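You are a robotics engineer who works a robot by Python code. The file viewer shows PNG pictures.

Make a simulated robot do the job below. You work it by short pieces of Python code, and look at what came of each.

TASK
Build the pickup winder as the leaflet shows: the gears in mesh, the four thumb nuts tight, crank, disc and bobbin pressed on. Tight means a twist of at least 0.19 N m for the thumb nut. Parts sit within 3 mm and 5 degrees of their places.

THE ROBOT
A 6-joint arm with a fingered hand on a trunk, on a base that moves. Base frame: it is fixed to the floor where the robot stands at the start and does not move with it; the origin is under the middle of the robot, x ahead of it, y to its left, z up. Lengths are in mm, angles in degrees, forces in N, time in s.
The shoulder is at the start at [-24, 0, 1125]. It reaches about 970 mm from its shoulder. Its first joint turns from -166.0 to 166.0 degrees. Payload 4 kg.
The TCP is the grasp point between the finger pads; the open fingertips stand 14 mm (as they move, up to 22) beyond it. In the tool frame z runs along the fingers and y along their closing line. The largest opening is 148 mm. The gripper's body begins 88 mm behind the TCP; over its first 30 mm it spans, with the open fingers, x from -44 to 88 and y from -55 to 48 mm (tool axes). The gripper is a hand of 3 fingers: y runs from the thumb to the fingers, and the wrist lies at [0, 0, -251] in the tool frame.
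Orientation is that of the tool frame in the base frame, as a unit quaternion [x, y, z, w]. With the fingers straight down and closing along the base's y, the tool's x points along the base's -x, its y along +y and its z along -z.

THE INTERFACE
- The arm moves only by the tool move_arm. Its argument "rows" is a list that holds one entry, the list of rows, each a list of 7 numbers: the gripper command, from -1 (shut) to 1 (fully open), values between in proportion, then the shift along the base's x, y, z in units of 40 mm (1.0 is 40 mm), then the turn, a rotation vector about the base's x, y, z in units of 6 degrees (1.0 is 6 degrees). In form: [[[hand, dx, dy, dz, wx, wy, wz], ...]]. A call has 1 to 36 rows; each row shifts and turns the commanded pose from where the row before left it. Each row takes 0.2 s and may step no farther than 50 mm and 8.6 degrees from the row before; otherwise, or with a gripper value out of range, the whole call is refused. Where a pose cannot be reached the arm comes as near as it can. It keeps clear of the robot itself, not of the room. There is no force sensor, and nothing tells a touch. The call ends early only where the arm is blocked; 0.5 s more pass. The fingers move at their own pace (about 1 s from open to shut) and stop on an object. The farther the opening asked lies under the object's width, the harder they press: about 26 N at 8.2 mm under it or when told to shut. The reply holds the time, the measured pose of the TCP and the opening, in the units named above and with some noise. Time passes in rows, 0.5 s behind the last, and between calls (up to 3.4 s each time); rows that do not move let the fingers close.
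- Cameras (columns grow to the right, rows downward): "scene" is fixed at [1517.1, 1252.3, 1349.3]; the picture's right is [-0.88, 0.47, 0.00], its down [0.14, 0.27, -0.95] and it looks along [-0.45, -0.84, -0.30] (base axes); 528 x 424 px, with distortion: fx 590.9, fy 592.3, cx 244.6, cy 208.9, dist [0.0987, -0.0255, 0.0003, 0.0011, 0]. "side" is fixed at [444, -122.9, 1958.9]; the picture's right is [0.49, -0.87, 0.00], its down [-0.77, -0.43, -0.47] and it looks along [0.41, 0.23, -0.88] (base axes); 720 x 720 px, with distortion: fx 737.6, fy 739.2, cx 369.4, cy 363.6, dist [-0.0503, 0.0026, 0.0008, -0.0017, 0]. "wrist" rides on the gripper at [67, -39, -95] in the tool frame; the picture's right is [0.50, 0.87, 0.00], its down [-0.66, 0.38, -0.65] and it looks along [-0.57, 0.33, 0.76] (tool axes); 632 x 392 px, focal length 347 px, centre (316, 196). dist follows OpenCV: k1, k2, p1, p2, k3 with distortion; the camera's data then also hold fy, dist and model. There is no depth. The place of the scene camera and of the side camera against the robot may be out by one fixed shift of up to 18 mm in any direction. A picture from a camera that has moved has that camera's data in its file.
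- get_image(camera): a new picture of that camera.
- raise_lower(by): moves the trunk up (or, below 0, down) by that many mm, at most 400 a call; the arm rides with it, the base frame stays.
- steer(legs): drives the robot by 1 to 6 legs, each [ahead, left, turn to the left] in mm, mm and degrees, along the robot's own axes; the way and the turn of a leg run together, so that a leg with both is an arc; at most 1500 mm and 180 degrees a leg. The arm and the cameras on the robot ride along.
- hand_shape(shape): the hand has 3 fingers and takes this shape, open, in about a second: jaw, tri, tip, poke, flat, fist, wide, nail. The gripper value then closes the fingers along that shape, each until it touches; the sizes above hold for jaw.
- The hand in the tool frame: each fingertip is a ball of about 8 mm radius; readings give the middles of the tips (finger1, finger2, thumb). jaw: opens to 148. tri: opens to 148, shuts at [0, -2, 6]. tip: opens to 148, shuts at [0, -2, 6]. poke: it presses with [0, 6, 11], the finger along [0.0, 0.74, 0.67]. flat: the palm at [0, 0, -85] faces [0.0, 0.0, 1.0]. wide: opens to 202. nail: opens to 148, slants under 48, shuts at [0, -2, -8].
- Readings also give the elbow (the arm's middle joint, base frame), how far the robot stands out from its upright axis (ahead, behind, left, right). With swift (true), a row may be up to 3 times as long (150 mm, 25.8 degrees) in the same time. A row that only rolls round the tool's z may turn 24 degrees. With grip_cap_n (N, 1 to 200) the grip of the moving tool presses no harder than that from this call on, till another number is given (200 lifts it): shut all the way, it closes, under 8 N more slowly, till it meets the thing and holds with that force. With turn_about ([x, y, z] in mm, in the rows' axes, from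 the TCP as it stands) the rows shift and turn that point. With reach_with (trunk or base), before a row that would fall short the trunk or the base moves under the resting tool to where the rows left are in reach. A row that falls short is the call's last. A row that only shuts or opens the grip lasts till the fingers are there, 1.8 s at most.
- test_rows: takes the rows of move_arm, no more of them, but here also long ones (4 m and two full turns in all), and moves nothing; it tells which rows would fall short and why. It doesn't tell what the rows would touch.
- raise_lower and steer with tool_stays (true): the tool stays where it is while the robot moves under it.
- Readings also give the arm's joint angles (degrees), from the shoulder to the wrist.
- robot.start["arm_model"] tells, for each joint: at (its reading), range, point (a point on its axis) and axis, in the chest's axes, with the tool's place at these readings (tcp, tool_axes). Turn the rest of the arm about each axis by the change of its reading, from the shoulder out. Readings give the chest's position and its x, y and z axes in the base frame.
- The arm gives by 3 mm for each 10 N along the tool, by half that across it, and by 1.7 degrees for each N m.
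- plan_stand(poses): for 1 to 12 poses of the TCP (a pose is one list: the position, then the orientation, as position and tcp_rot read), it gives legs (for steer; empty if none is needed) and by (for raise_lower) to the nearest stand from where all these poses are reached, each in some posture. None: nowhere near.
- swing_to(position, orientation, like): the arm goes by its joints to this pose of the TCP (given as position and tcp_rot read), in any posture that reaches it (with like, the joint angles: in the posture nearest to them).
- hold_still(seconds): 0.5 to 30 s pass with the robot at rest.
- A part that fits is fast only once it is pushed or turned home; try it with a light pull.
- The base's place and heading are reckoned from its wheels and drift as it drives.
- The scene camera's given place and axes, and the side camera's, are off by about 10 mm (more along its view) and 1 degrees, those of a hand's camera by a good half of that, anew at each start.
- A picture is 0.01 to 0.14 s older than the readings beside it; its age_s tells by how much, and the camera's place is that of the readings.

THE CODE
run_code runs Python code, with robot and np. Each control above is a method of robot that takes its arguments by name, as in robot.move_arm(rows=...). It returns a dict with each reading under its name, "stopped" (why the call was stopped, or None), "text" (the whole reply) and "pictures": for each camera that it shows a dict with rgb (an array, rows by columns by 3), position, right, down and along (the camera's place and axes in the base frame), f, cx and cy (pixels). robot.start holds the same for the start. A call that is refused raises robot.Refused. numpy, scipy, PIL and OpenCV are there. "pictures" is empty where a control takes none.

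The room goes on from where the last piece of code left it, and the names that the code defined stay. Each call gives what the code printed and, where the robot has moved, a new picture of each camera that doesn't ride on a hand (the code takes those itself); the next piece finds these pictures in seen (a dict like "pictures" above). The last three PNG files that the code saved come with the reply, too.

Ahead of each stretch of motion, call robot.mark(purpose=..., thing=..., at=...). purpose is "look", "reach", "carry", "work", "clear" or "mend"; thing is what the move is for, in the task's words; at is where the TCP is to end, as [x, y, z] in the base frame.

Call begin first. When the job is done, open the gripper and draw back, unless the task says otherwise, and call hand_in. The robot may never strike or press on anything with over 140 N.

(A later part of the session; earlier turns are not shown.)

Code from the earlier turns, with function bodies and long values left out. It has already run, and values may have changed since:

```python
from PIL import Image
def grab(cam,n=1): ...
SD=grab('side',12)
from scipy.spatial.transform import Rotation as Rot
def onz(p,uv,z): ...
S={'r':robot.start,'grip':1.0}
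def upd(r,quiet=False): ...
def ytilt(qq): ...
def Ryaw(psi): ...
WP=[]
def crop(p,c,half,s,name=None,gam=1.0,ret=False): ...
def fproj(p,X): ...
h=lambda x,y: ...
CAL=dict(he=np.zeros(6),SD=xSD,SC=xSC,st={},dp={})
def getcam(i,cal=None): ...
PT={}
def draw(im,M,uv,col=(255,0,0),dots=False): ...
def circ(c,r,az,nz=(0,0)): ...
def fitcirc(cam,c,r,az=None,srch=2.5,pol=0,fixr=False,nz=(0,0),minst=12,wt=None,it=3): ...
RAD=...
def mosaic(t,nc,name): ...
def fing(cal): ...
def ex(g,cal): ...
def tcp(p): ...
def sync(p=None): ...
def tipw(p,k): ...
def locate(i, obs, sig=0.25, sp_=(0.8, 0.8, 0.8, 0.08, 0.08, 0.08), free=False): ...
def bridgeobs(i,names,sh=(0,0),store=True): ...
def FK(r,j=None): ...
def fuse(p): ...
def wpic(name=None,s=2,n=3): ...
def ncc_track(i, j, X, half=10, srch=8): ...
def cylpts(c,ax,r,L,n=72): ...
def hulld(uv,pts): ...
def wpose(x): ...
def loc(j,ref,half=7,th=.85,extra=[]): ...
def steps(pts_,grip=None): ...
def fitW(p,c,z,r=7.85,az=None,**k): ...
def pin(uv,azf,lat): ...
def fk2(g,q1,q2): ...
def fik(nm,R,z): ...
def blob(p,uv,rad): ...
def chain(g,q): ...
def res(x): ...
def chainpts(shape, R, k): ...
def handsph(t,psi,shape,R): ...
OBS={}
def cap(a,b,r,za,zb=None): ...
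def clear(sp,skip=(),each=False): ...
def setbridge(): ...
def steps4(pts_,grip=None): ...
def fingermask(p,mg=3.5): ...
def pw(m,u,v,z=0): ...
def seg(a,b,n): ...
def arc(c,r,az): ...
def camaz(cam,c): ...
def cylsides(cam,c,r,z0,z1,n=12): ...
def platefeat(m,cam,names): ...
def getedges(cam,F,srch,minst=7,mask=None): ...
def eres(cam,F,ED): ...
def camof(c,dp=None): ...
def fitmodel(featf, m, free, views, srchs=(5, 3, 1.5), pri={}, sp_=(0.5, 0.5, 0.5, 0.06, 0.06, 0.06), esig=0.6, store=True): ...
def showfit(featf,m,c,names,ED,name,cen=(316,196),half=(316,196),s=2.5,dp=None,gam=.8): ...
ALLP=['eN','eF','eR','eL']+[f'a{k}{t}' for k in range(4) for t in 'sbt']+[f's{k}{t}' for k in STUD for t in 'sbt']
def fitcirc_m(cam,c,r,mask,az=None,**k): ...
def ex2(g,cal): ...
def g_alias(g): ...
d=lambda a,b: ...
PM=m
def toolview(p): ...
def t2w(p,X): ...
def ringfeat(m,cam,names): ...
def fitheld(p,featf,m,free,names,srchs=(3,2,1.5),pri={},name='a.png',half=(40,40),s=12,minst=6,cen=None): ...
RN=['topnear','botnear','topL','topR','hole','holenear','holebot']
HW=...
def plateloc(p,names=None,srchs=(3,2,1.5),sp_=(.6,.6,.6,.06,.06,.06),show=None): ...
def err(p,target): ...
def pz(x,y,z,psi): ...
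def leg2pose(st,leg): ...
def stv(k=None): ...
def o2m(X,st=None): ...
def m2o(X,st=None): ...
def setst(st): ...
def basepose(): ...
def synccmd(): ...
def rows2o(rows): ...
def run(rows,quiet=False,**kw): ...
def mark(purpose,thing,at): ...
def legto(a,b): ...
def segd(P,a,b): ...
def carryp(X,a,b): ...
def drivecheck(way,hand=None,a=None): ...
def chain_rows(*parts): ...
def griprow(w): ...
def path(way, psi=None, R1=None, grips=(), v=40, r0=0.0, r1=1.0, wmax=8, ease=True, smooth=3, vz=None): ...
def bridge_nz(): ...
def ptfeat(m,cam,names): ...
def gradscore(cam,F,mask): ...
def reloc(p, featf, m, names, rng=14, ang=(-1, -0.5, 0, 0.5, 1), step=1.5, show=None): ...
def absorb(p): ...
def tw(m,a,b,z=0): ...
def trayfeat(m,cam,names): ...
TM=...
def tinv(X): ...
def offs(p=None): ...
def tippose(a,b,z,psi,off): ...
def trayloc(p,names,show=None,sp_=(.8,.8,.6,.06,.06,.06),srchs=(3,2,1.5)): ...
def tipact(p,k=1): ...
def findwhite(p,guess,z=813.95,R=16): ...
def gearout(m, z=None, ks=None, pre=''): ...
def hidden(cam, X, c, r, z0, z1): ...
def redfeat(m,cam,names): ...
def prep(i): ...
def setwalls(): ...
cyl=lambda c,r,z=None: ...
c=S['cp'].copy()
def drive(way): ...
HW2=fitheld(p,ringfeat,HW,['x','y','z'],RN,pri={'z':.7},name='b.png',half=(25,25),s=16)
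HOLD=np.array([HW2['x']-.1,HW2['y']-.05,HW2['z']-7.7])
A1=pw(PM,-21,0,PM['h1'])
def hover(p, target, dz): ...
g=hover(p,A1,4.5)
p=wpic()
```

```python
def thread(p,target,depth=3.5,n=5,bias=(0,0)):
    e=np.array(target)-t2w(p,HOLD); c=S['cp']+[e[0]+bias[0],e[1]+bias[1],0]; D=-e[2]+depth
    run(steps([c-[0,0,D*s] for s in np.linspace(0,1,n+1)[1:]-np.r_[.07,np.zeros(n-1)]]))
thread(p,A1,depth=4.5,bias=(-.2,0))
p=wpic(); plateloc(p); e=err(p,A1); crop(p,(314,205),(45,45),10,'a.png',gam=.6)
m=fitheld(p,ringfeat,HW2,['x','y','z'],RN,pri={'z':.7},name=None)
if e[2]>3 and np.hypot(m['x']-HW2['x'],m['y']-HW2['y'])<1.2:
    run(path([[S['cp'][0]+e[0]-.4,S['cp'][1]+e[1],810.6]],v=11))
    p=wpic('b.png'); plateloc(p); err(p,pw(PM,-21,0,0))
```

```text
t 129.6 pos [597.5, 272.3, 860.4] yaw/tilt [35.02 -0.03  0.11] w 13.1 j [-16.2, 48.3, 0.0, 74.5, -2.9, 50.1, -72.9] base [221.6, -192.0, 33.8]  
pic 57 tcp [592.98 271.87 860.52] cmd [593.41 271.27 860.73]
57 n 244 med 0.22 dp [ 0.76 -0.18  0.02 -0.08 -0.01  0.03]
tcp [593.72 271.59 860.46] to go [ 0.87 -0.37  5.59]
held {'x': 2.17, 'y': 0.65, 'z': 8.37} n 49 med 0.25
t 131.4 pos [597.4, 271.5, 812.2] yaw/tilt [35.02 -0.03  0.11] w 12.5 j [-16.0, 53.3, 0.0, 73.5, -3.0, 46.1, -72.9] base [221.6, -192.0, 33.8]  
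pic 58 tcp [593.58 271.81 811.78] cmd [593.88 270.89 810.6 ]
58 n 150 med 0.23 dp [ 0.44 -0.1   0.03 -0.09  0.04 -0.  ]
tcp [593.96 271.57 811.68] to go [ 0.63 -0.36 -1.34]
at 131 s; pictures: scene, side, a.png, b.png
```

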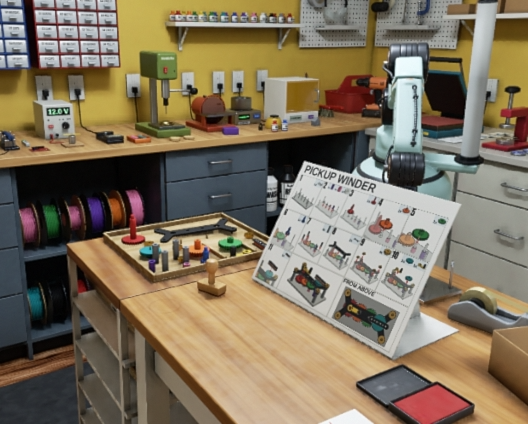

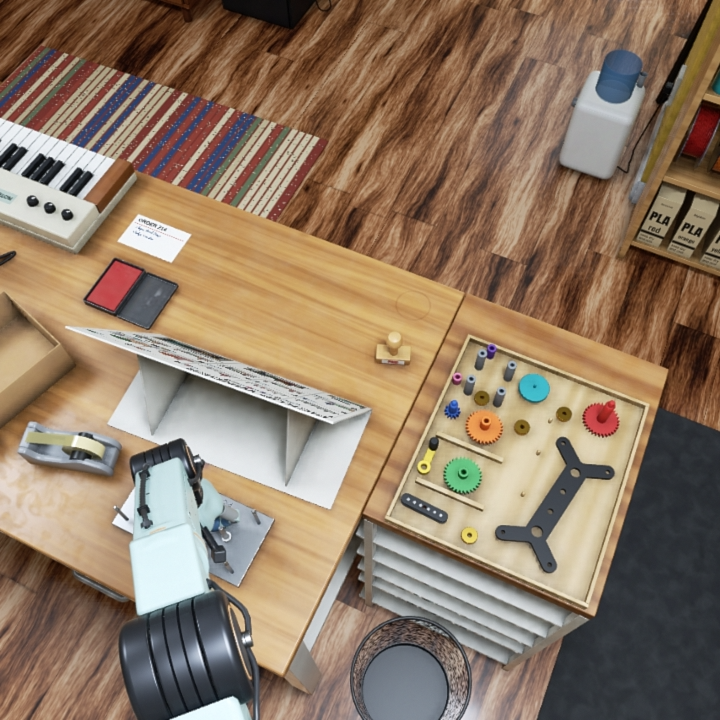

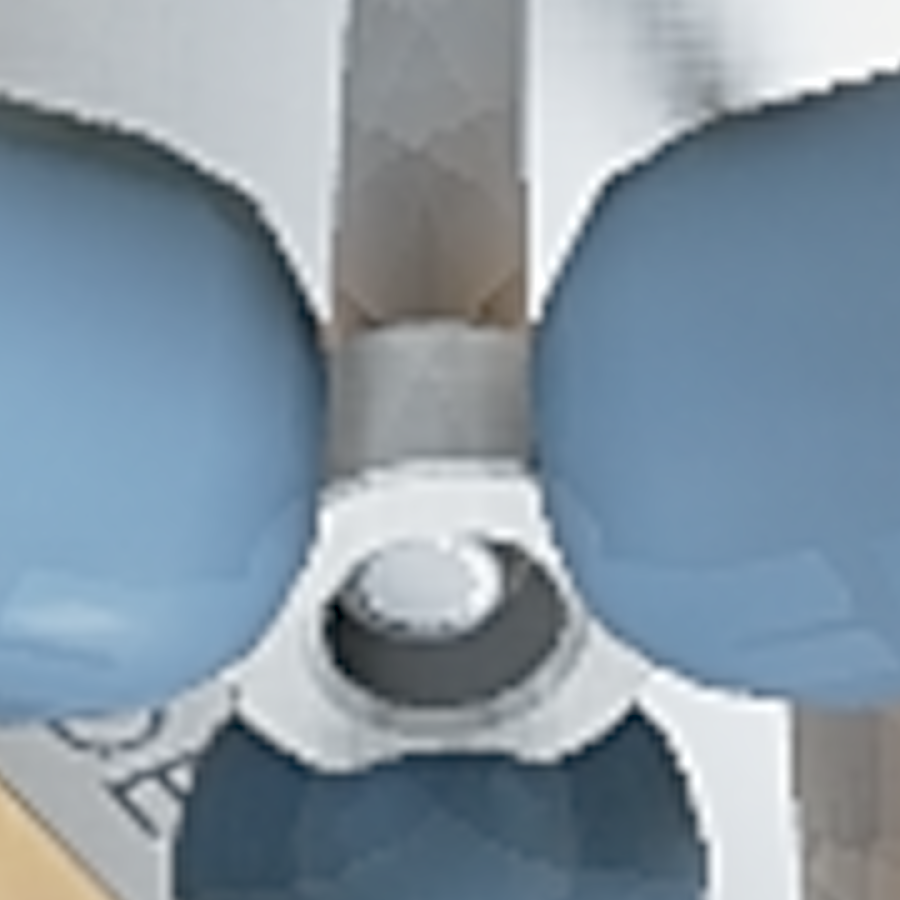

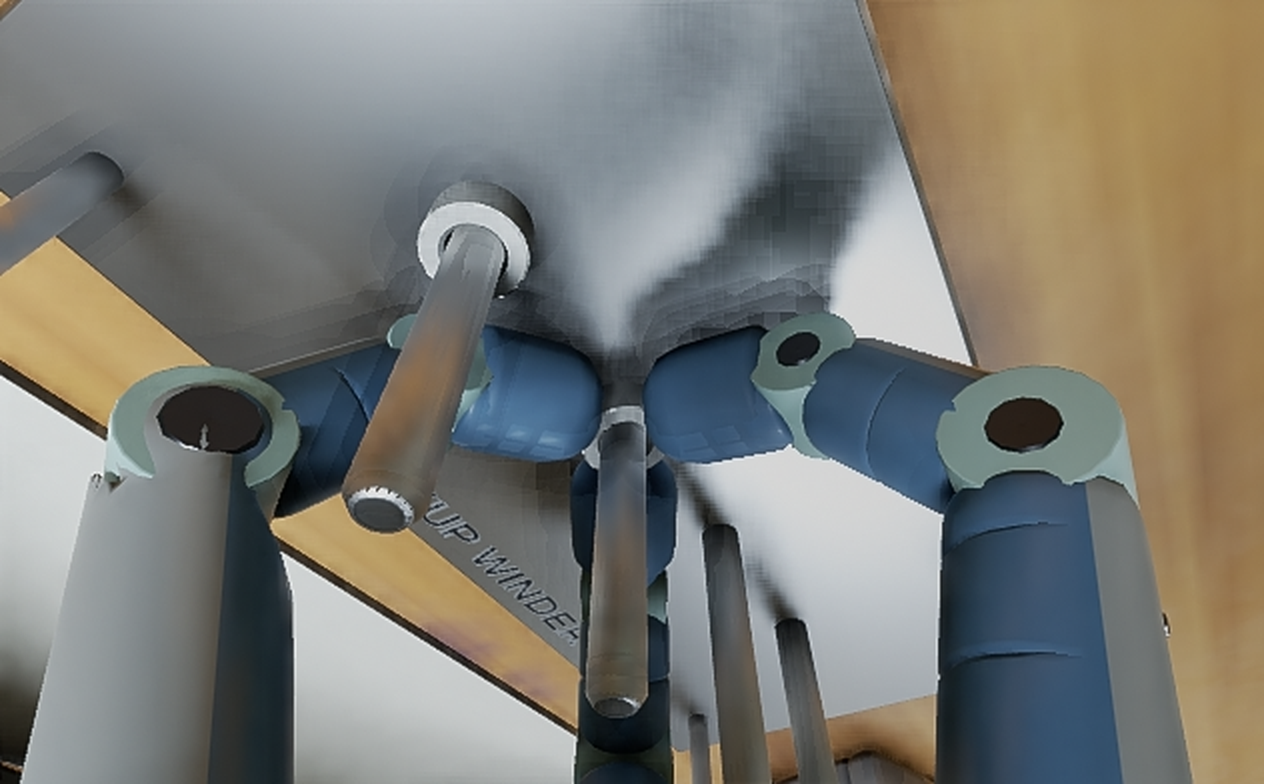

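```python
cam=getcam(44); bp=np.array([662.0,-644.8,34.16])
def relb(X): return Rot.from_euler('z',-bp[2],degrees=True).apply(np.array(X)-[bp[0],bp[1],0]).round()
print('cart',[onz(cam,h(*q),803).round() for q in[(130,146),(600,360),(1030,520)]])
print('base',[(z,relb(onz(cam,h(*q),z))) for q in[(1086,15),(1218,110),(1250,165)] for z in(50,200,350)])
cam=getcam(42); print('cart',[onz(cam,h(*q),803).round() for q in[(10,305),(1262,100)]])
t=[crop(WP[42],(300,335),(90,55),7,gam=.8,ret=True)[0],crop(WP[2],(385,345),(90,55),7,gam=.8,ret=True)[0]]
mosaic(t,1,'a.png')
im,M=crop(SD,(480,380),(50,55),12,gam=.9,ret=True); cam=getcam('SD')
for n,r_ in(('pink',7.9),('purple top',7.9),('post a',8),('post b',8),('post c',8),('post d',8),('blue',4)):
    draw(im,M,fproj(cam,circ(PT[n],r_,np.arange(0,361,10.)))); print(n,tinv(PT[n]).round(1))
Image.fromarray(im).save('b.png')
```

```text
cart [array([1246., -290.,  803.]), array([1157., -295.,  803.]), array([1037., -312.,  803.])]
base [(50, array([ 93., 114.,  50.])), (200, array([181.,  81., 200.])), (350, array([268.,  48., 350.])), (50, array([-110.,  220.,   50.])), (200, array([ 12., 169., 200.])), (350, array([135., 117., 350.])), (50, array([-188.,  290.,   50.])), (200, array([-52., 226., 200.])), (350, array([ 84., 163., 350.]))]
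cart [array([1240., -290.,  803.]), array([ 793., -329.,  803.])]
pink [275.4 318.6]
purple top [347.9 282.4]
post a [319.2 292.5]
post b [319.2 238.6]
post c [264.4 292.4]
post d [264.8 238.5]
blue [215.  303.1]
at 131 s; pictures: a.png, b.png
```

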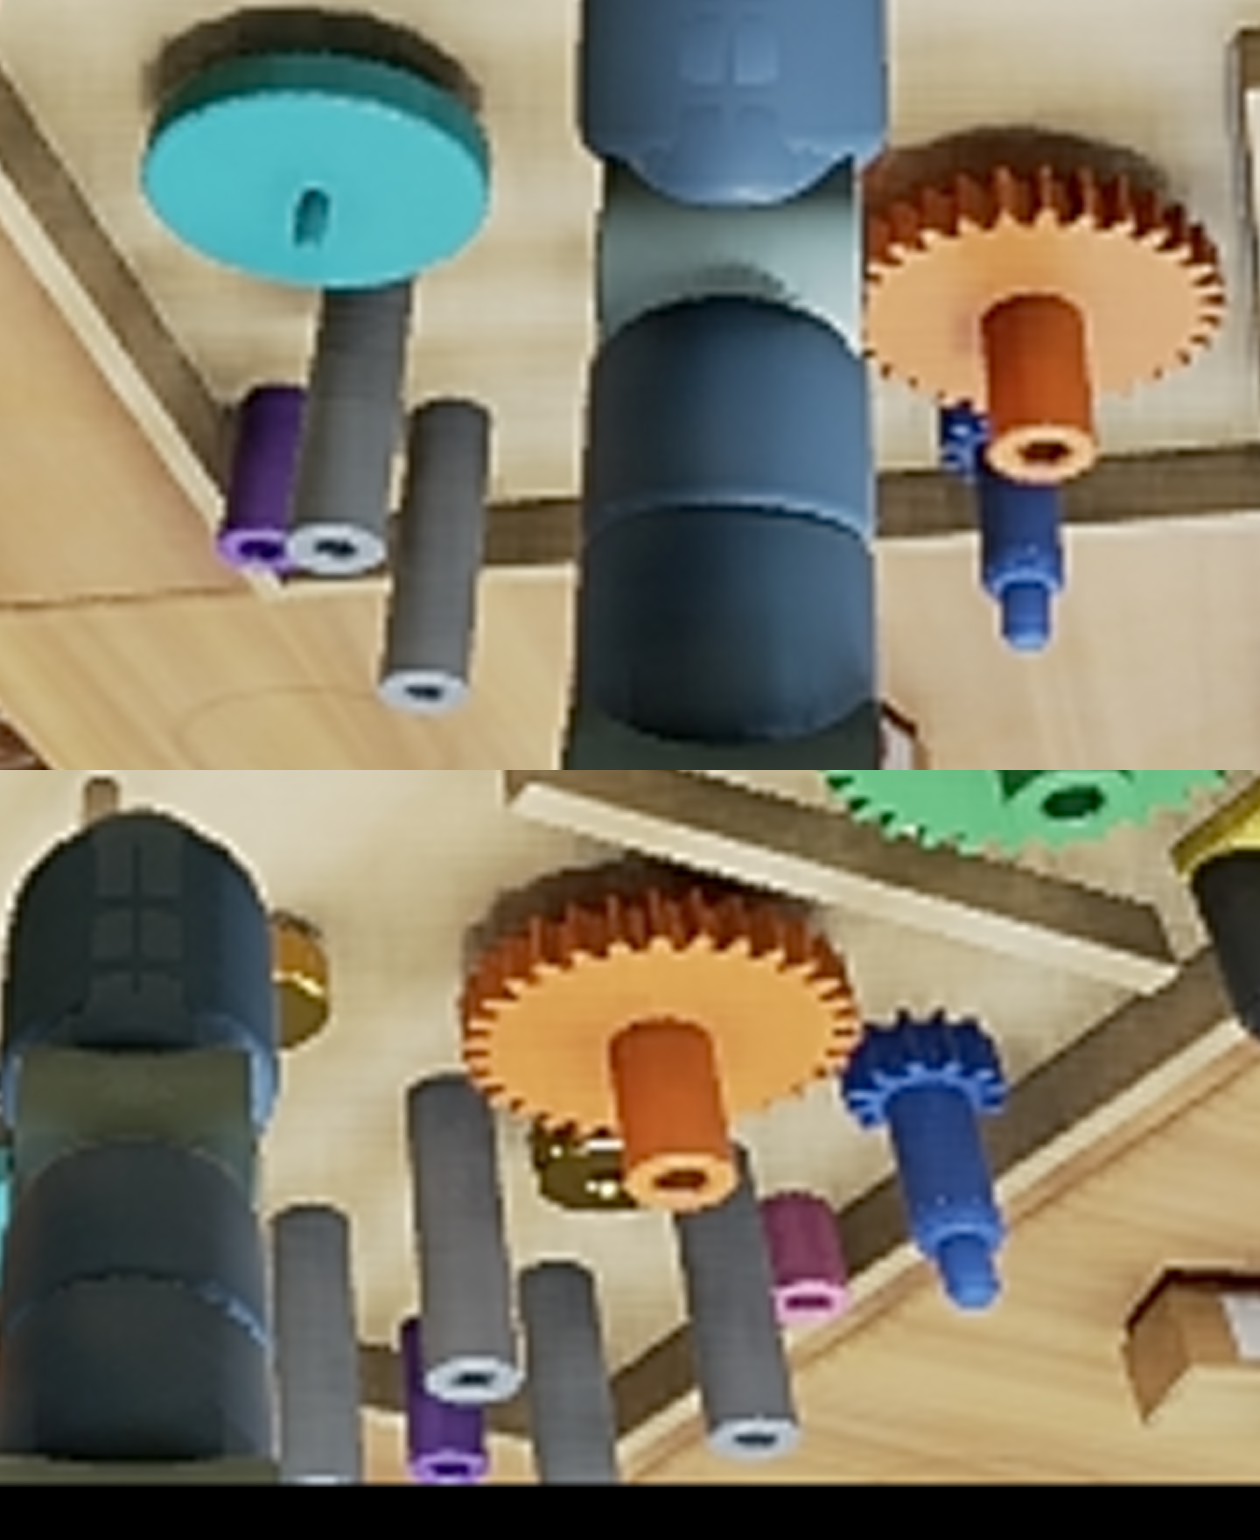

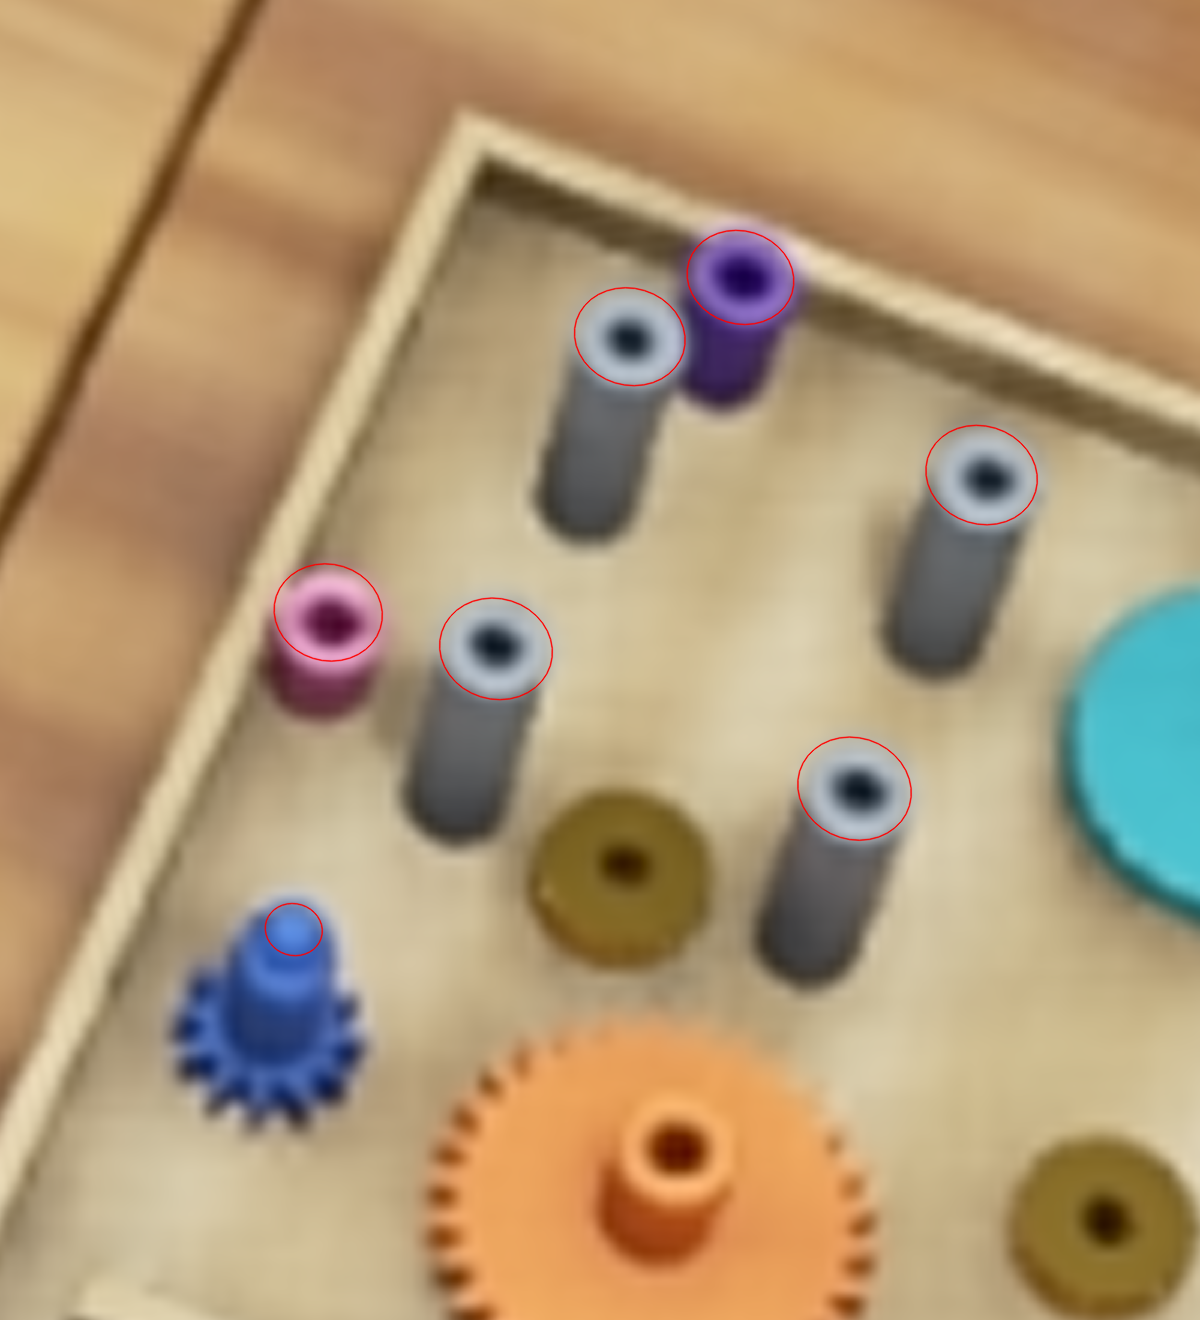

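```python
PT['nut4']=onz(getcam('SD'),(430+622/12-.5,325+866/12-.5),818.2); print(PT['nut4'])
for n in 'abcd': OBS['post '+n]=[cyl(PT['post '+n],8.2)]
OBS['blue']=[cyl(PT['blue'],14,816),cyl(PT['blue'],7.3,839),cyl(PT['blue'],4.5,850)]
OBS['orange']=[cyl(PT['orange'],32,824.5),cyl(PT['orange'],7.9)]
OBS['green']=[cyl(PT['green'],32,824.5),cyl(PT['green'],7.9)]
OBS['teal']=[cyl(PT['teal pin'],27.5,822),cyl(PT['teal pin'],2.2)]
for n in('nut1','nut2','nut4'): OBS[n]=[cyl(PT[n],12.6)]
OBS['pink']=[cyl(PT['pink'],7.9)]; OBS['purple']=[cyl(PT['purple top'],7.9)]
def scan(X,z,shape,R,skip,rng=range(-30,90,5)):
    for ps in rng:
        print(ps,{k:float(v) for k,v in clear(handsph([X[0],X[1],z],ps,shape,R),skip,each=True).items()})
scan(PT['pink'],818.5,'nail',19,('pink','wallL'),range(15,70,5)); print()
scan(PT['purple top'],820,'nail',19,('purple','wallF'),range(45,85,5))
```

```text
[1019.03  -17.44  818.2 ]
15 {'post c': -2.6, 'post d': 11.3, 'nut4': 12.5, 'blue': 18.8}
20 {'post c': -0.7, 'nut4': 14.9, 'blue': 15.0, 'post d': 15.4}
25 {'post c': 1.2, 'blue': 11.4, 'post a': 14.1, 'post b': 15.0}
30 {'post c': 3.1, 'blue': 7.9, 'post a': 10.6, 'post b': 13.6}
35 {'blue': 3.7, 'post c': 5.0, 'post a': 6.7, 'post b': 13.3}
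40 {'blue': 0.2, 'post a': 2.8, 'post c': 6.8, 'post b': 14.2}
45 {'blue': -2.2, 'post a': -1.4, 'post c': 6.6, 'post b': 16.1}
50 {'post a': -5.7, 'blue': -2.9, 'post c': 4.7, 'post b': 19.0}
55 {'post a': -10.0, 'blue': -1.8, 'post c': 2.9, 'purple': 21.7}
60 {'post a': -14.2, 'blue': 0.9, 'post c': 1.0, 'purple': 20.0}
65 {'post a': -16.0, 'post c': -1.0, 'blue': 4.6, 'nut4': 19.1}

45 {'post a': -3.2, 'wallL': 8.7, 'post c': 14.0, 'post b': 20.0}
50 {'post a': -0.9, 'wallL': 8.3, 'post b': 16.7, 'post c': 17.8}
55 {'post a': 1.2, 'wallL': 8.1, 'post b': 13.1, 'post d': 17.7}
60 {'post a': 3.1, 'wallL': 8.0, 'post b': 9.3, 'post d': 16.6}
65 {'post a': 5.0, 'post b': 5.4, 'wallL': 7.9, 'post d': 16.5}
70 {'post b': 1.2, 'post a': 6.9, 'wallL': 8.0, 'post d': 17.5}
75 {'post b': -3.1, 'wallL': 8.1, 'post a': 8.8, 'post d': 19.5}
80 {'post b': -7.4, 'post a': 7.3, 'wallL': 8.3, 'post d': 22.4}
at 131 s; pictures: none, as the robot has not moved
```

```python
c=S['cp'].copy()
mark('clear','white spacer',(598,262,925))
run(chain_rows(lambda:griprow(23),lambda:path([[c[0],c[1],885],[c[0],c[1],905],[598,262,925]],psi=9,r0=.6,v=32)))
p=wpic('b.png'); plateloc(p)
mark('reach','pink spacer',(1032,37,819))
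drive([(268,-490,34),(895,-605,58)])
p=wpic('a.png')
```

```text
t 134.2 pos [601.2, 262.9, 926.1] yaw/tilt [ 8.72 -0.34 -0.03] w 22.5 j [-15.6, 42.0, 0.0, 75.1, -2.8, 55.9, -47.4] base [221.6, -192.0, 33.8]  
pic 59 tcp [597.22 262.69 925.53] cmd [598. 262. 925.]
59 n 293 med 0.23 dp [ 0.17  0.42 -0.31 -0.06  0.03 -0.  ]
legs [[-126.0, -274.0, 0.0], [355.0, -535.0, 24.0]] bin 274 cart 278 table 351 | hand-leaflet 141 hand ends [1056.  -35.  925.]
t 144.9 pos [925.8, -36.8, 925.9] yaw/tilt [25.77 -0.45 -0.1 ] w 22.5 j [-15.6, 42.1, 0.0, 75.1, -2.8, 56.0, -47.5] base [692.4, -583.3, 51.1] STOP stopped in leg 2: the robot was blocked (the scanner: something stands in the base's way); the commanded pose is now the measured one
base [ 690.43 -582.81   51.2 ] cp [922.83 -35.88 925.9 ] psi cmd [25.87 -0.    0.  ]
time_s: 144.9
position: [925.8, -36.8, 925.9]
tcp_rot: [-0.223, 0.975, -0.004, 0.0]
width: 22.5
shape: nail
fingertips: [[18.0, 10.3, -7.6], [-16.7, 10.5, -7.9], [-0.1, -19.4, -8.3]]
joint angles: [-15.6, 42.1, 0.0, 75.1, -2.8, 56.0, -47.5]
elbow: [809.5, -321.5, 1342.4]
trunk travel left (down, up): [-275.0, 42.0]
robot x, y, heading: [692.4, -583.3, 51.1]
stands out: [640.0, 278.0, 352.0, 260.0]
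chest position: [660.8, -622.3, 1129.6]
chest axes: [[0.6211, 0.7725, -0.1322], [-0.7793, 0.6266, 0.0], [0.0829, 0.1031, 0.9912]]
stopped in leg 2: the robot was blocked (the scanner: something stands in the base's way); the commanded pose is now the measured one
pic 60 tcp [921.91 -36.23 925.14] cmd [922.83 -35.88 925.9 ]
at 145 s; pictures: scene, side, b.png, a.png
```

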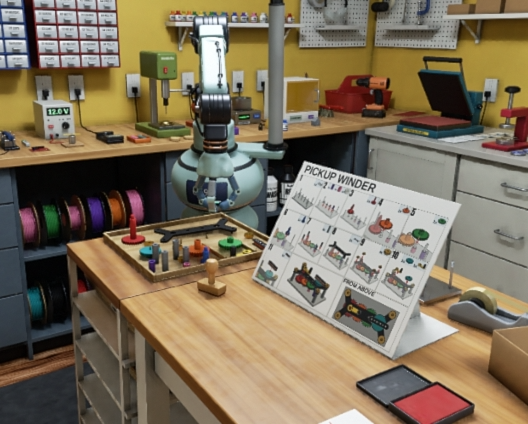

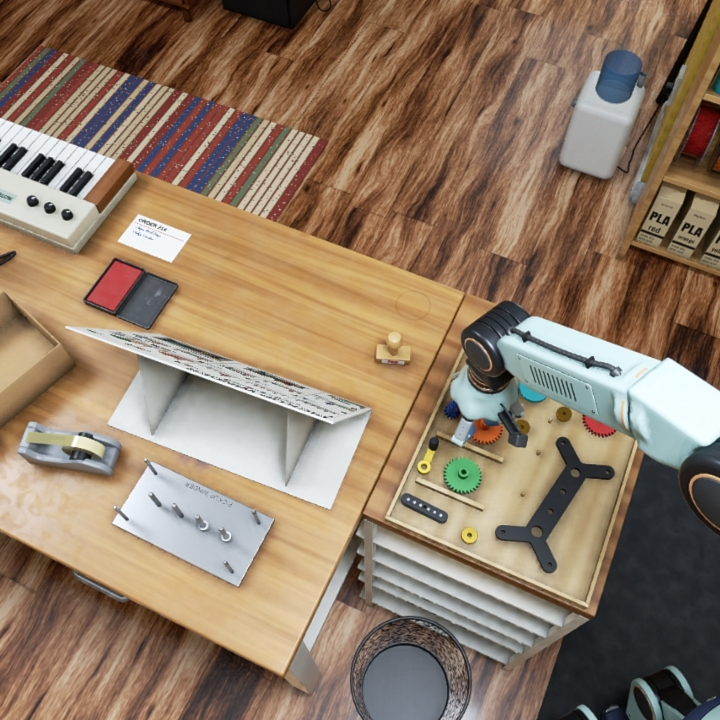

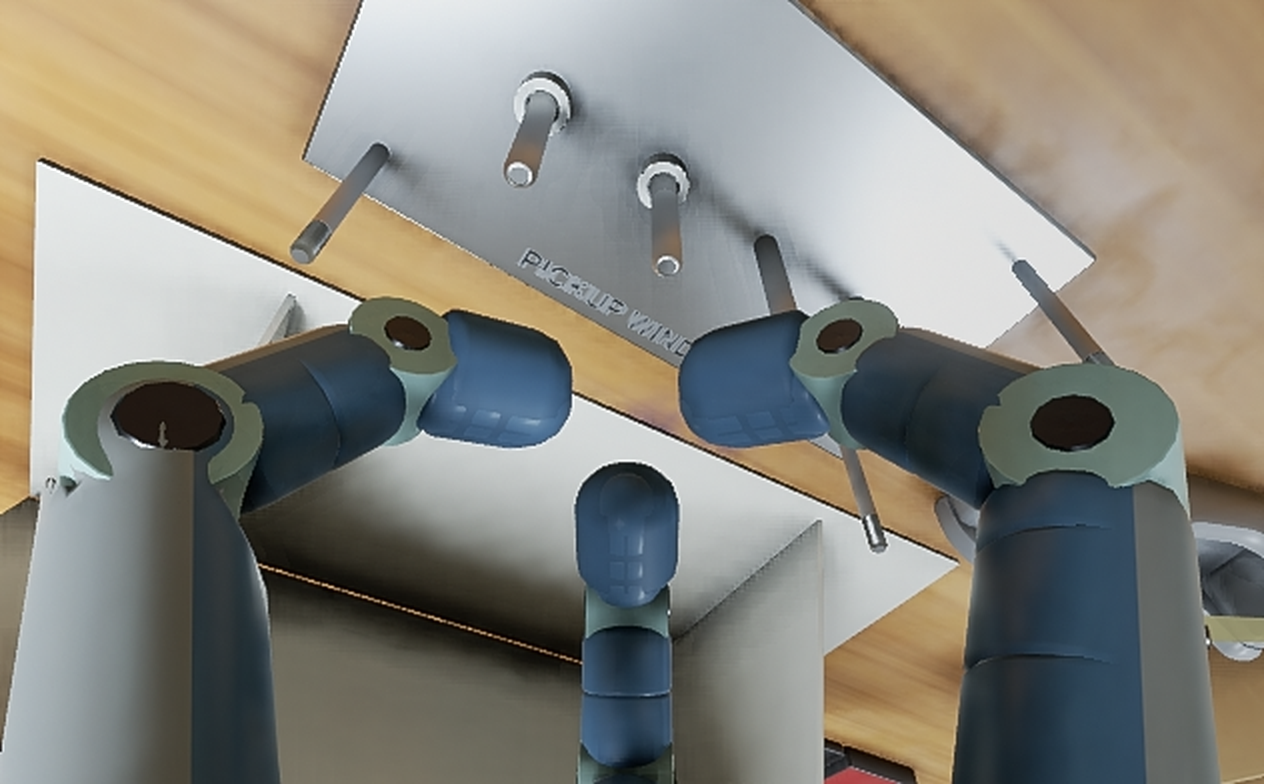

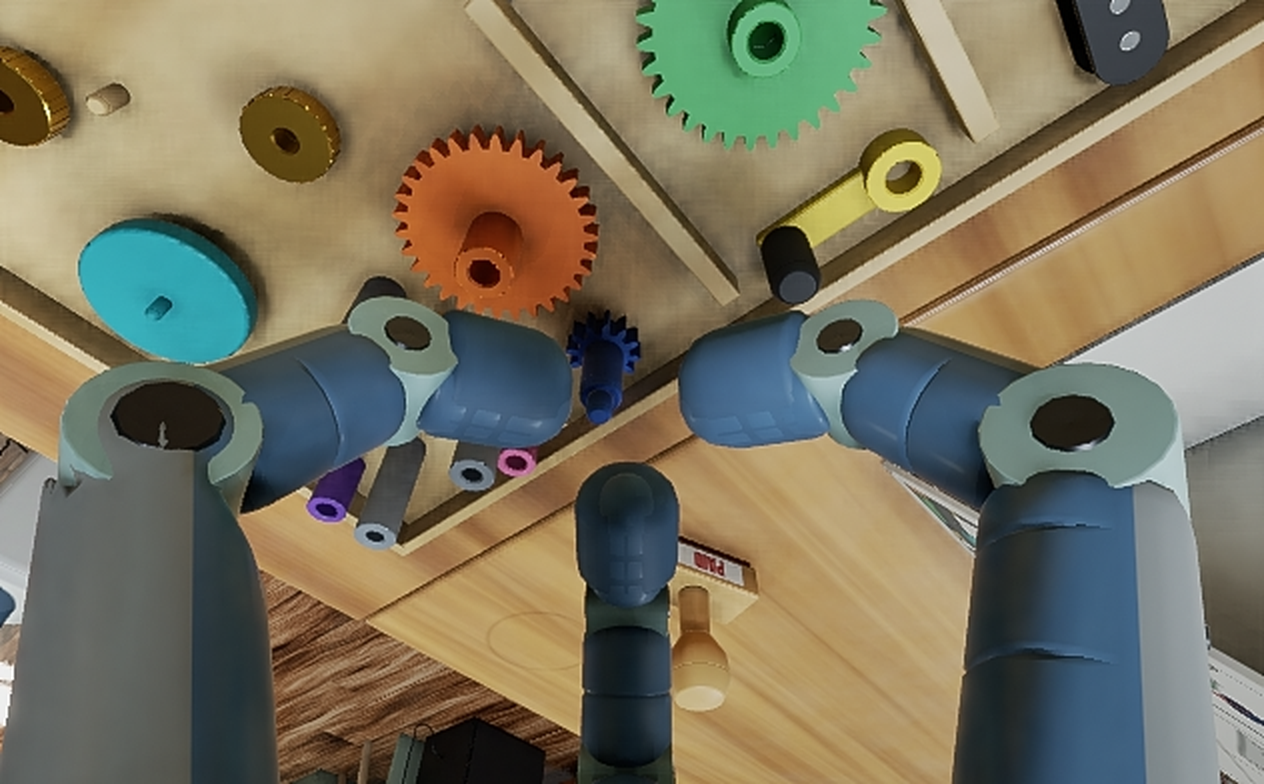

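```python
RAD.update({'post a':3.4,'post b':3.4,'post c':3.4,'post d':3.4,'pink':4.3,'purple top':4.3,'nut4':3,'crank ring':5})
reloc(p,trayfeat,TM,['iL','oL','iF','oF','nut2','orange','green','post a','post c','pink','purple top','crank ring'],rng=10,show='a.png')
sd=grab('side',3); crop(sd,(640,660),(80,60),7,'b.png',gam=.8)
b=basepose()
for q in[(778,-325),(793,-329)]:
    print(Rot.from_euler('z',-b[2],degrees=True).apply([q[0]-b[0],q[1]-b[1],0]).round())
for P_ in [(1032,37),(1107,7),(1100,100),(1150,60),(1200,50)]:
    r=robot.plan_stand(poses=[pz(*P_,820,33),pz(*P_,920,33)])
    if r['legs'] is None: print(P_,None); continue
    s_=b.copy()
    for l in r['legs']: s_=leg2pose(s_,l)
    print(P_,r['legs'],r['by'],s_,'cart',segd(s_[:2],(793,-329),(1240,-290)))
```

```text
60 n 266 med 0.29 dp [-0.68  0.51  0.07  0.08  0.01 -0.15]
60 n 252 med 0.26 dp [0.06 0.06 0.02 0.08 0.02 0.  ]
st [-1.45  1.9  -0.05] base [ 690.48 -581.31   51.05] tcp [923.43 -35.17 925.24] cmd [924.32 -35.   925.9 ]
[254.  93.   0.]
[261.  79.   0.]
(1032, 37) [[825.0, -450.0, 0.0]] 0.0 [1559.05 -222.55   51.05] cart 326.10096035561696
(1107, 7) [[975.0, -300.0, 0.0]] 0.0 [1536.68  -11.6    51.05] cart 406.84806437540834
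(1100, 100) [[825.0, -450.0, 0.0], [0.0, 0.0, 15.0]] 0.0 [1559.05 -222.55   66.05] cart 326.10096035561696
(1150, 60) [[825.0, -450.0, 0.0], [0.0, 0.0, 15.0]] 0.0 [1559.05 -222.55   66.05] cart 326.10096035561696
(1200, 50) [[825.0, -450.0, 0.0], [0.0, 0.0, 15.0]] 0.0 [1559.05 -222.55   66.05] cart 326.10096035561696
at 145 s; pictures: scene, side, a.png, b.png
```

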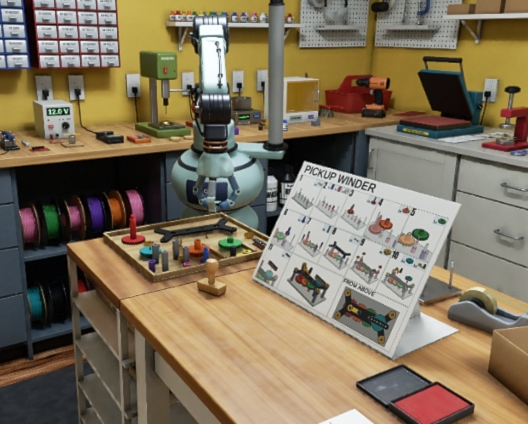

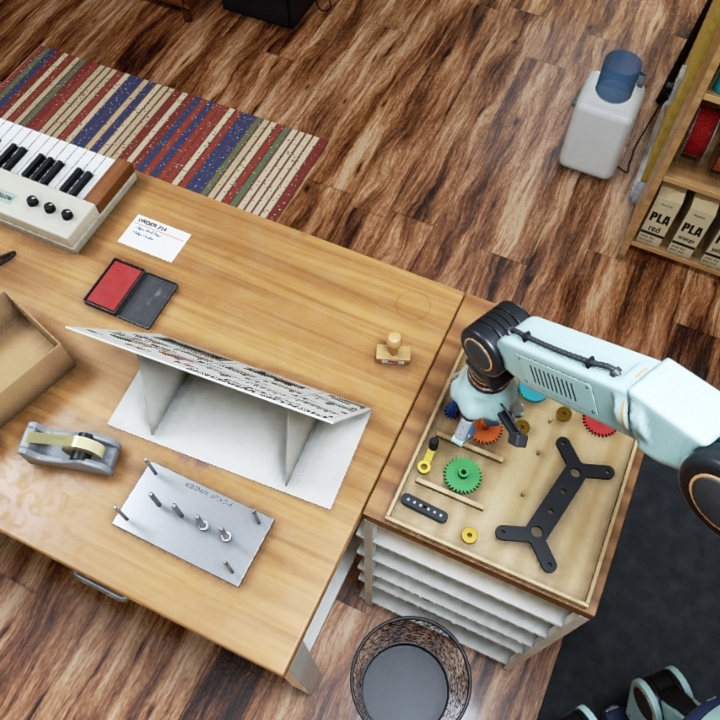

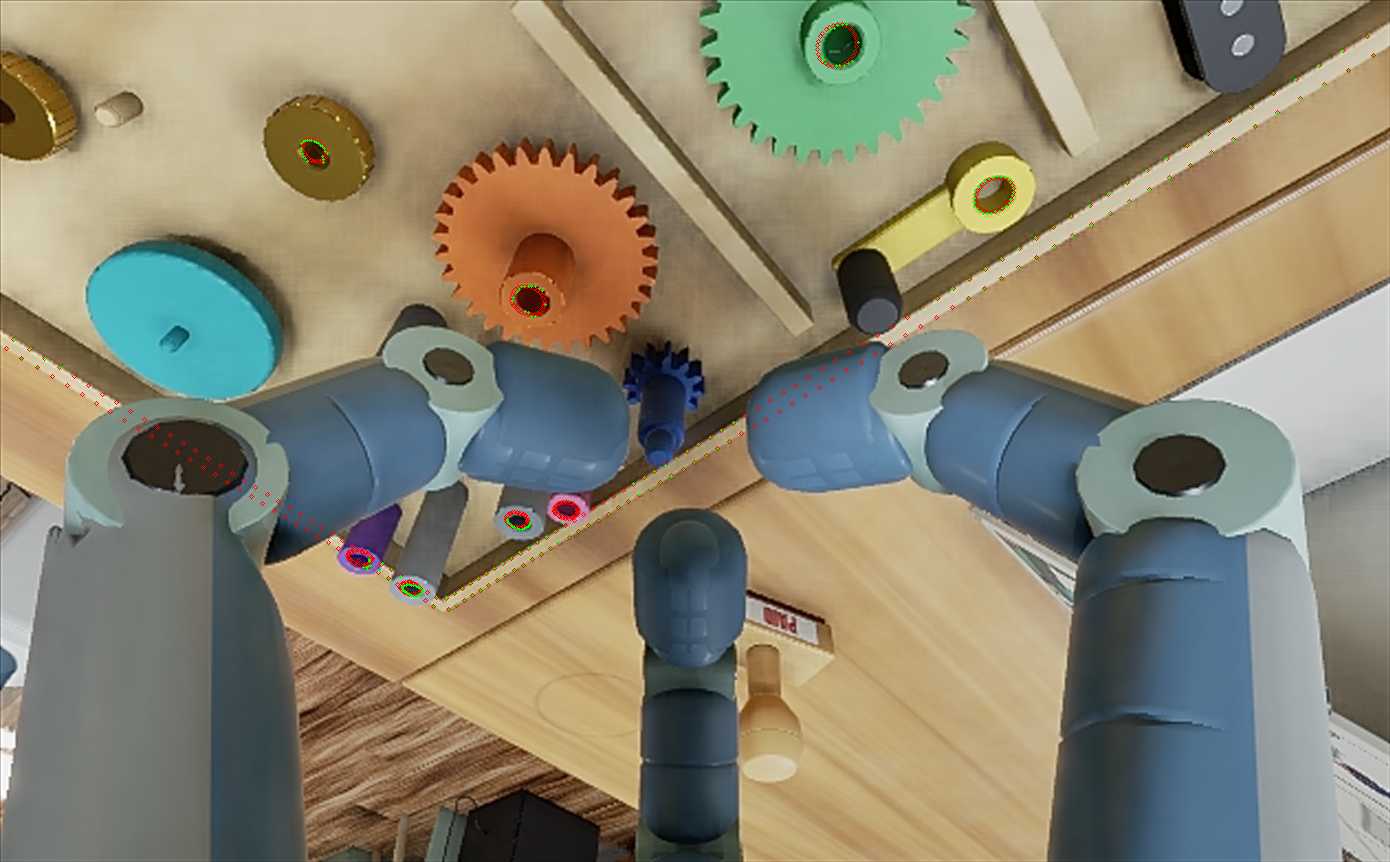

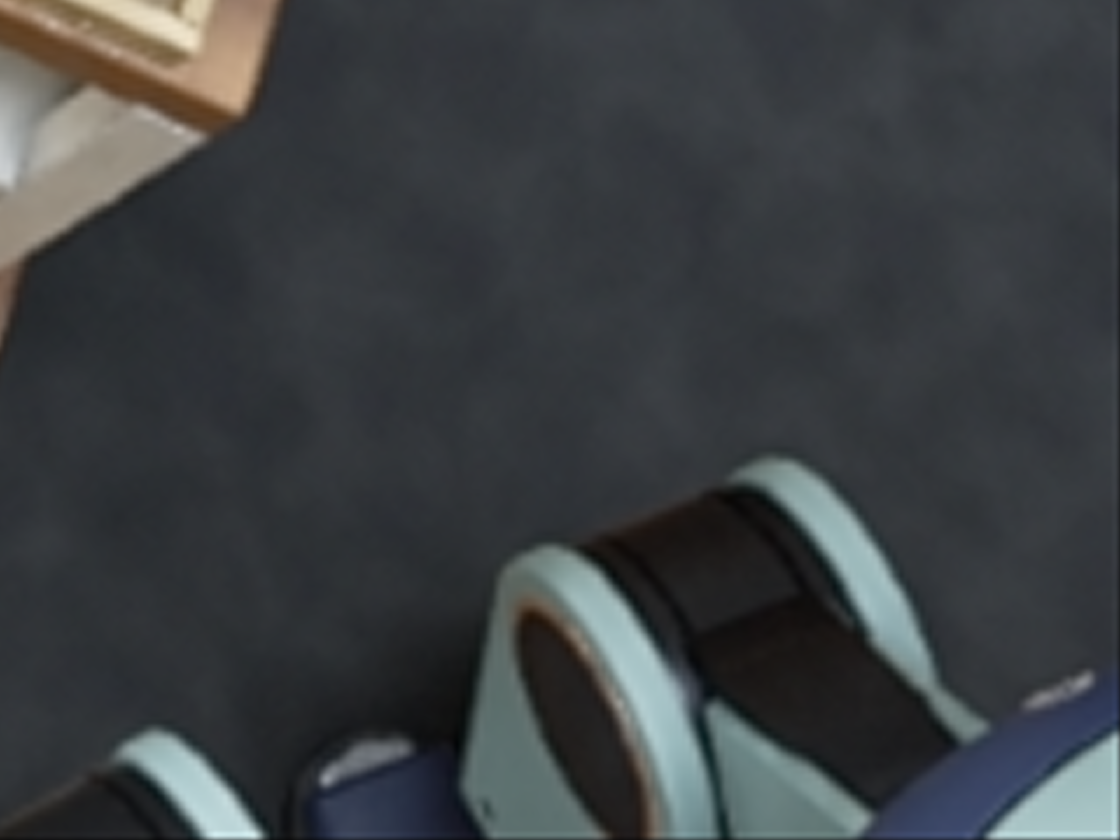

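```python
CART=np.vstack([np.linspace([781,-329],[1243,-289],40),np.linspace([781,-329],[750,60],30)]); TABLE=np.linspace([476,47],[440,500],30); BIN=circ((617,-125,0),125,np.arange(0,360,10.))[:,:2]
def boxgap(B,P):
    g=1e9
    for b in B:
        c,s_=np.cos(np.radians(b[2])),np.sin(np.radians(b[2])); d=(P-b[:2])@np.array([[c,-s_],[s_,c]])
        g=min(g,np.max(np.c_[d[:,0]-254,-d[:,0]-300,np.abs(d[:,1])-280],1).min())
    return g
def drivecheck(way,hand=None,a=None):
    a=basepose() if a is None else np.array(a,float); a0_=a.copy(); hand=S['cp'] if hand is None else hand; legs=[]; B=[]; G=[]
    for b in way:
        l=legto(a,b); legs.append(l); Bi=[leg2pose(a,np.array(l)*t) for t in np.linspace(0,1,25)]; B+=Bi; a=np.array(b,float); G.append([round(boxgap(Bi[3:],P)) for P in(BIN,CART,TABLE)])
    B=np.array(B); Hn=np.array([carryp(hand,a0_,b) for b in B])
    print('legs',np.round(legs,0).tolist(),'box gaps bin/cart/table',G,'round cart %.0f | hand-leaflet %.0f'%(segd(B[3:,:2],CART[0],CART[39]).min(),segd(Hn[:,:2],(764,118),(705,528)).min()),'hand ends',Hn[-1].round(),'min y %.0f'%B[:,1].min())
    return legs
for w in ([(800,-640,95),(950,-604,95)],[(760,-670,95),(950,-604,95)],[(950,-606,95)],[(700,-650,85),(950,-604,95)],[(680,-640,95),(950,-604,95)]): drivecheck(w)
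```

```text
legs [[-25.0, -125.0, 44.0], [23.0, -153.0, 0.0]] box gaps bin/cart/table [[-14, 10, 227], [128, 34, 436]] round cart 276 | hand-leaflet 143 hand ends [739. -48. 926.] min y -640
legs [[-66.0, -95.0, 44.0], [49.0, -195.0, 0.0]] box gaps bin/cart/table [[-9, 15, 226], [128, 34, 436]] round cart 279 | hand-leaflet 149 hand ends [739. -48. 926.] min y -670
legs [[53.0, -262.0, 44.0]] box gaps bin/cart/table [[-10, 1, 254]] round cart 273 | hand-leaflet 151 hand ends [739. -50. 926.] min y -620
legs [[-61.0, -35.0, 34.0], [46.0, -250.0, 10.0]] box gaps bin/cart/table [[-16, 13, 221], [127, 34, 421]] round cart 277 | hand-leaflet 143 hand ends [739. -48. 926.] min y -650
legs [[-61.0, -7.0, 44.0], [12.0, -272.0, 0.0]] box gaps bin/cart/table [[-16, 14, 216], [128, 34, 436]] round cart 276 | hand-leaflet 130 hand ends [739. -48. 926.] min y -640
at 145 s; pictures: none, as the robot has not moved
```

```python
def drive(way,stays=False):
    legs=drivecheck(way); st=stv().copy(); r=robot.steer(legs=legs,**({'tool_stays':True} if stays else {})); upd(r); S['stand']=max(list(CAL['st'])+[S['stand']])+1; CAL['st'][S['stand']]=st
    old=S['cR']; synccmd(); d=(S['cR']*old.inv()).as_rotvec(degrees=True)
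    if not r['stopped']: S['cR']=Rot.from_euler('z',d[2],degrees=True)*old
    print('base',basepose(),'cp',S['cp'],'psi cmd',ytilt(S['cR'].as_quat()))
    return r
S['cR']=Rot.from_euler('z',stv()[2],degrees=True)*Rot.from_quat(S['r']['tcp_rot'])
mark('reach','pink spacer',(1032,37,819))
drive([(800,-640,95),(960,-603,95)],stays=True)
p=wpic()
reloc(p,trayfeat,TM,['iL','oL','iF','oF','nut2','orange','green','post a','post c','pink','purple top','crank ring'],rng=8,show='a.png')
```

```text
legs [[-25.0, -125.0, 44.0], [23.0, -163.0, 0.0]] box gaps bin/cart/table [[-14, 10, 227], [128, 34, 436]] round cart 276 | hand-leaflet 143 hand ends [749. -47. 926.] min y -640
t 155.4 pos [926.3, -36.9, 925.9] yaw/tilt [25.77 -0.56 -0.13] w 22.5 j [0.1, 39.0, 0.0, 80.6, 0.0, 53.4, -22.0] base [962.3, -607.9, 94.1]  
base [ 960.36 -606.13   94.05] cp [924.82 -35.1  925.9 ] psi cmd [25.72 -0.45 -0.1 ]
pic 61 tcp [923.01 -34.81 924.87] cmd [924.82 -35.1  925.9 ]
61 n 269 med 0.31 dp [ 0.3  -0.54  0.18  0.09  0.01  0.05]
61 n 240 med 0.24 dp [-0.16  0.16  0.09  0.07 -0.01 -0.02]
st [1.26 0.79 0.  ] base [ 963.58 -607.1    94.1 ] tcp [925.63 -35.54 925.06] cmd [927.56 -36.1  925.9 ]
at 155 s; pictures: scene, side, a.png
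```

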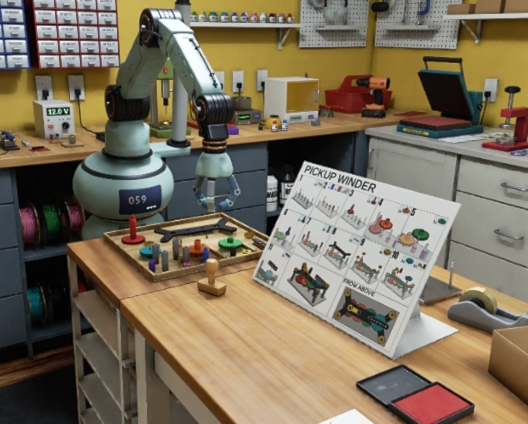

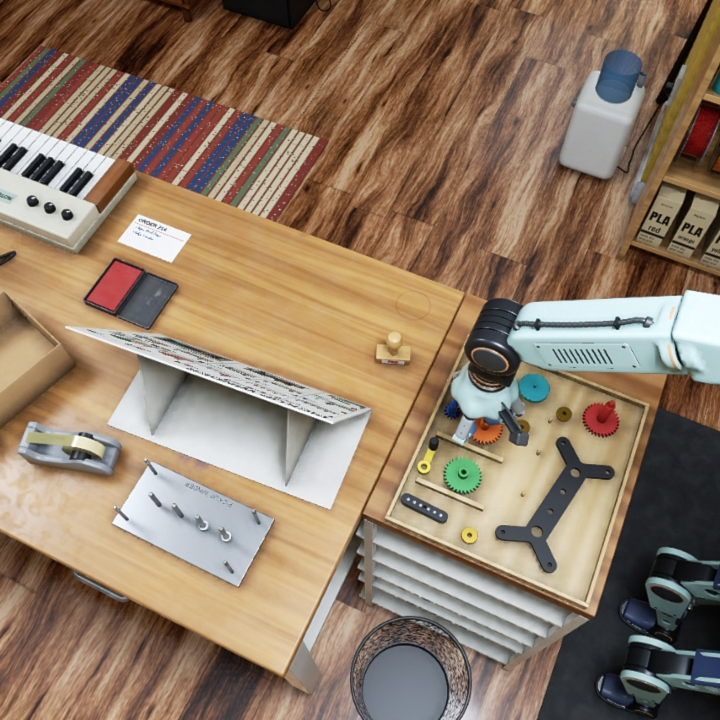

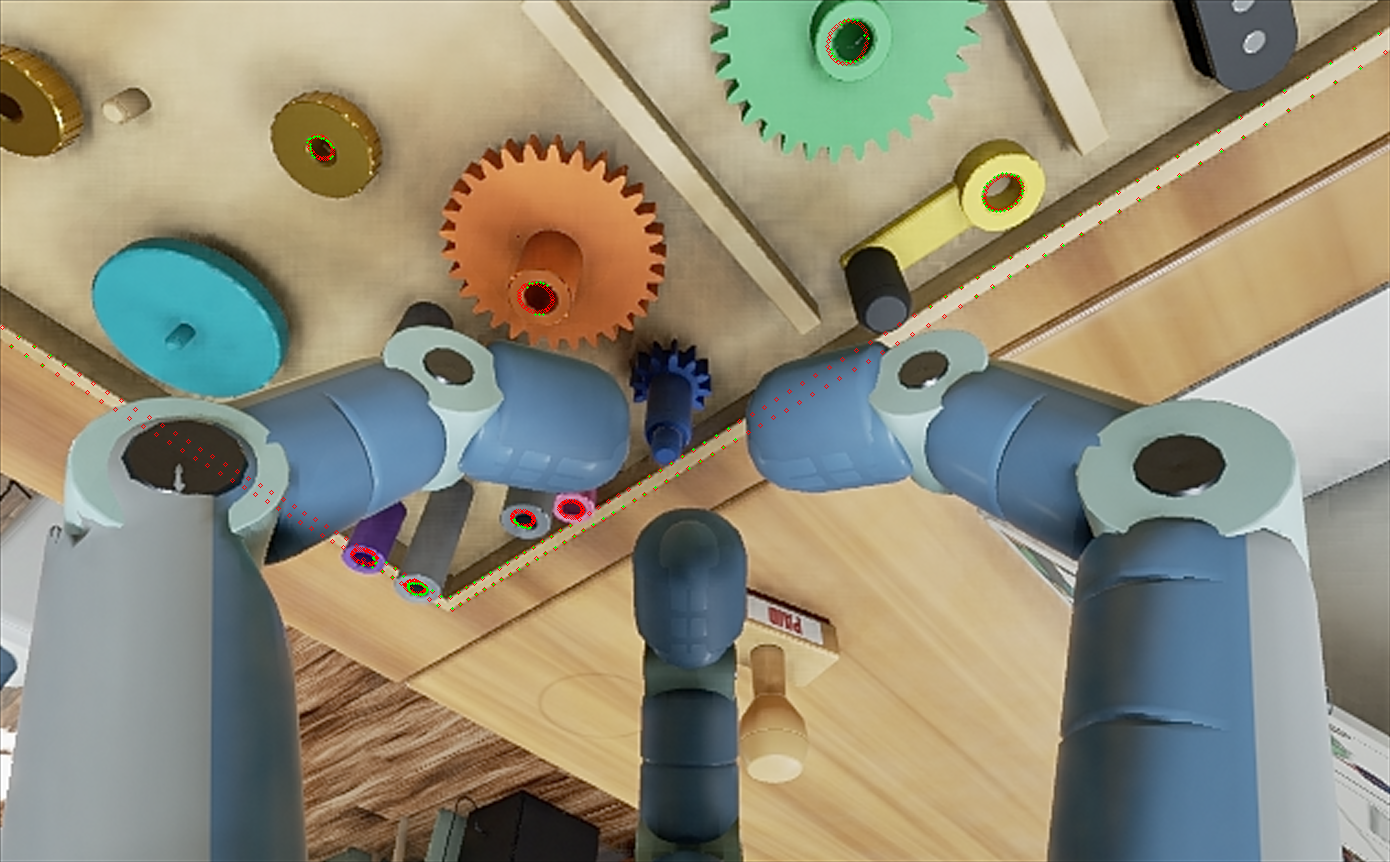

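```python
S['cp']=tcp(p)[0].copy()
run(path([[1005,20,905],[1031.8,36.5,866]],psi=33,v=32))
p=wpic('a.png')
trayloc(p,['iL','oL','iF','oF','orange','post a','post c','post d','post b','purple top'],show='b.png')
```

```text
t 157.3 pos [1032.6, 37.5, 867.3] yaw/tilt [32.88 -0.08 -0.14] w 22.5 j [9.8, 56.1, 0.0, 56.6, 1.4, 60.0, -39.4] base [962.3, -607.9, 94.1]  
pic 62 tcp [1033.09   37.91  865.64] cmd [1031.8   36.5  866. ]
62 n 121 med 0.13 dp [-0.77  0.16  0.45  0.04  0.03 -0.02]
at 157 s; pictures: scene, side, a.png, b.png
```

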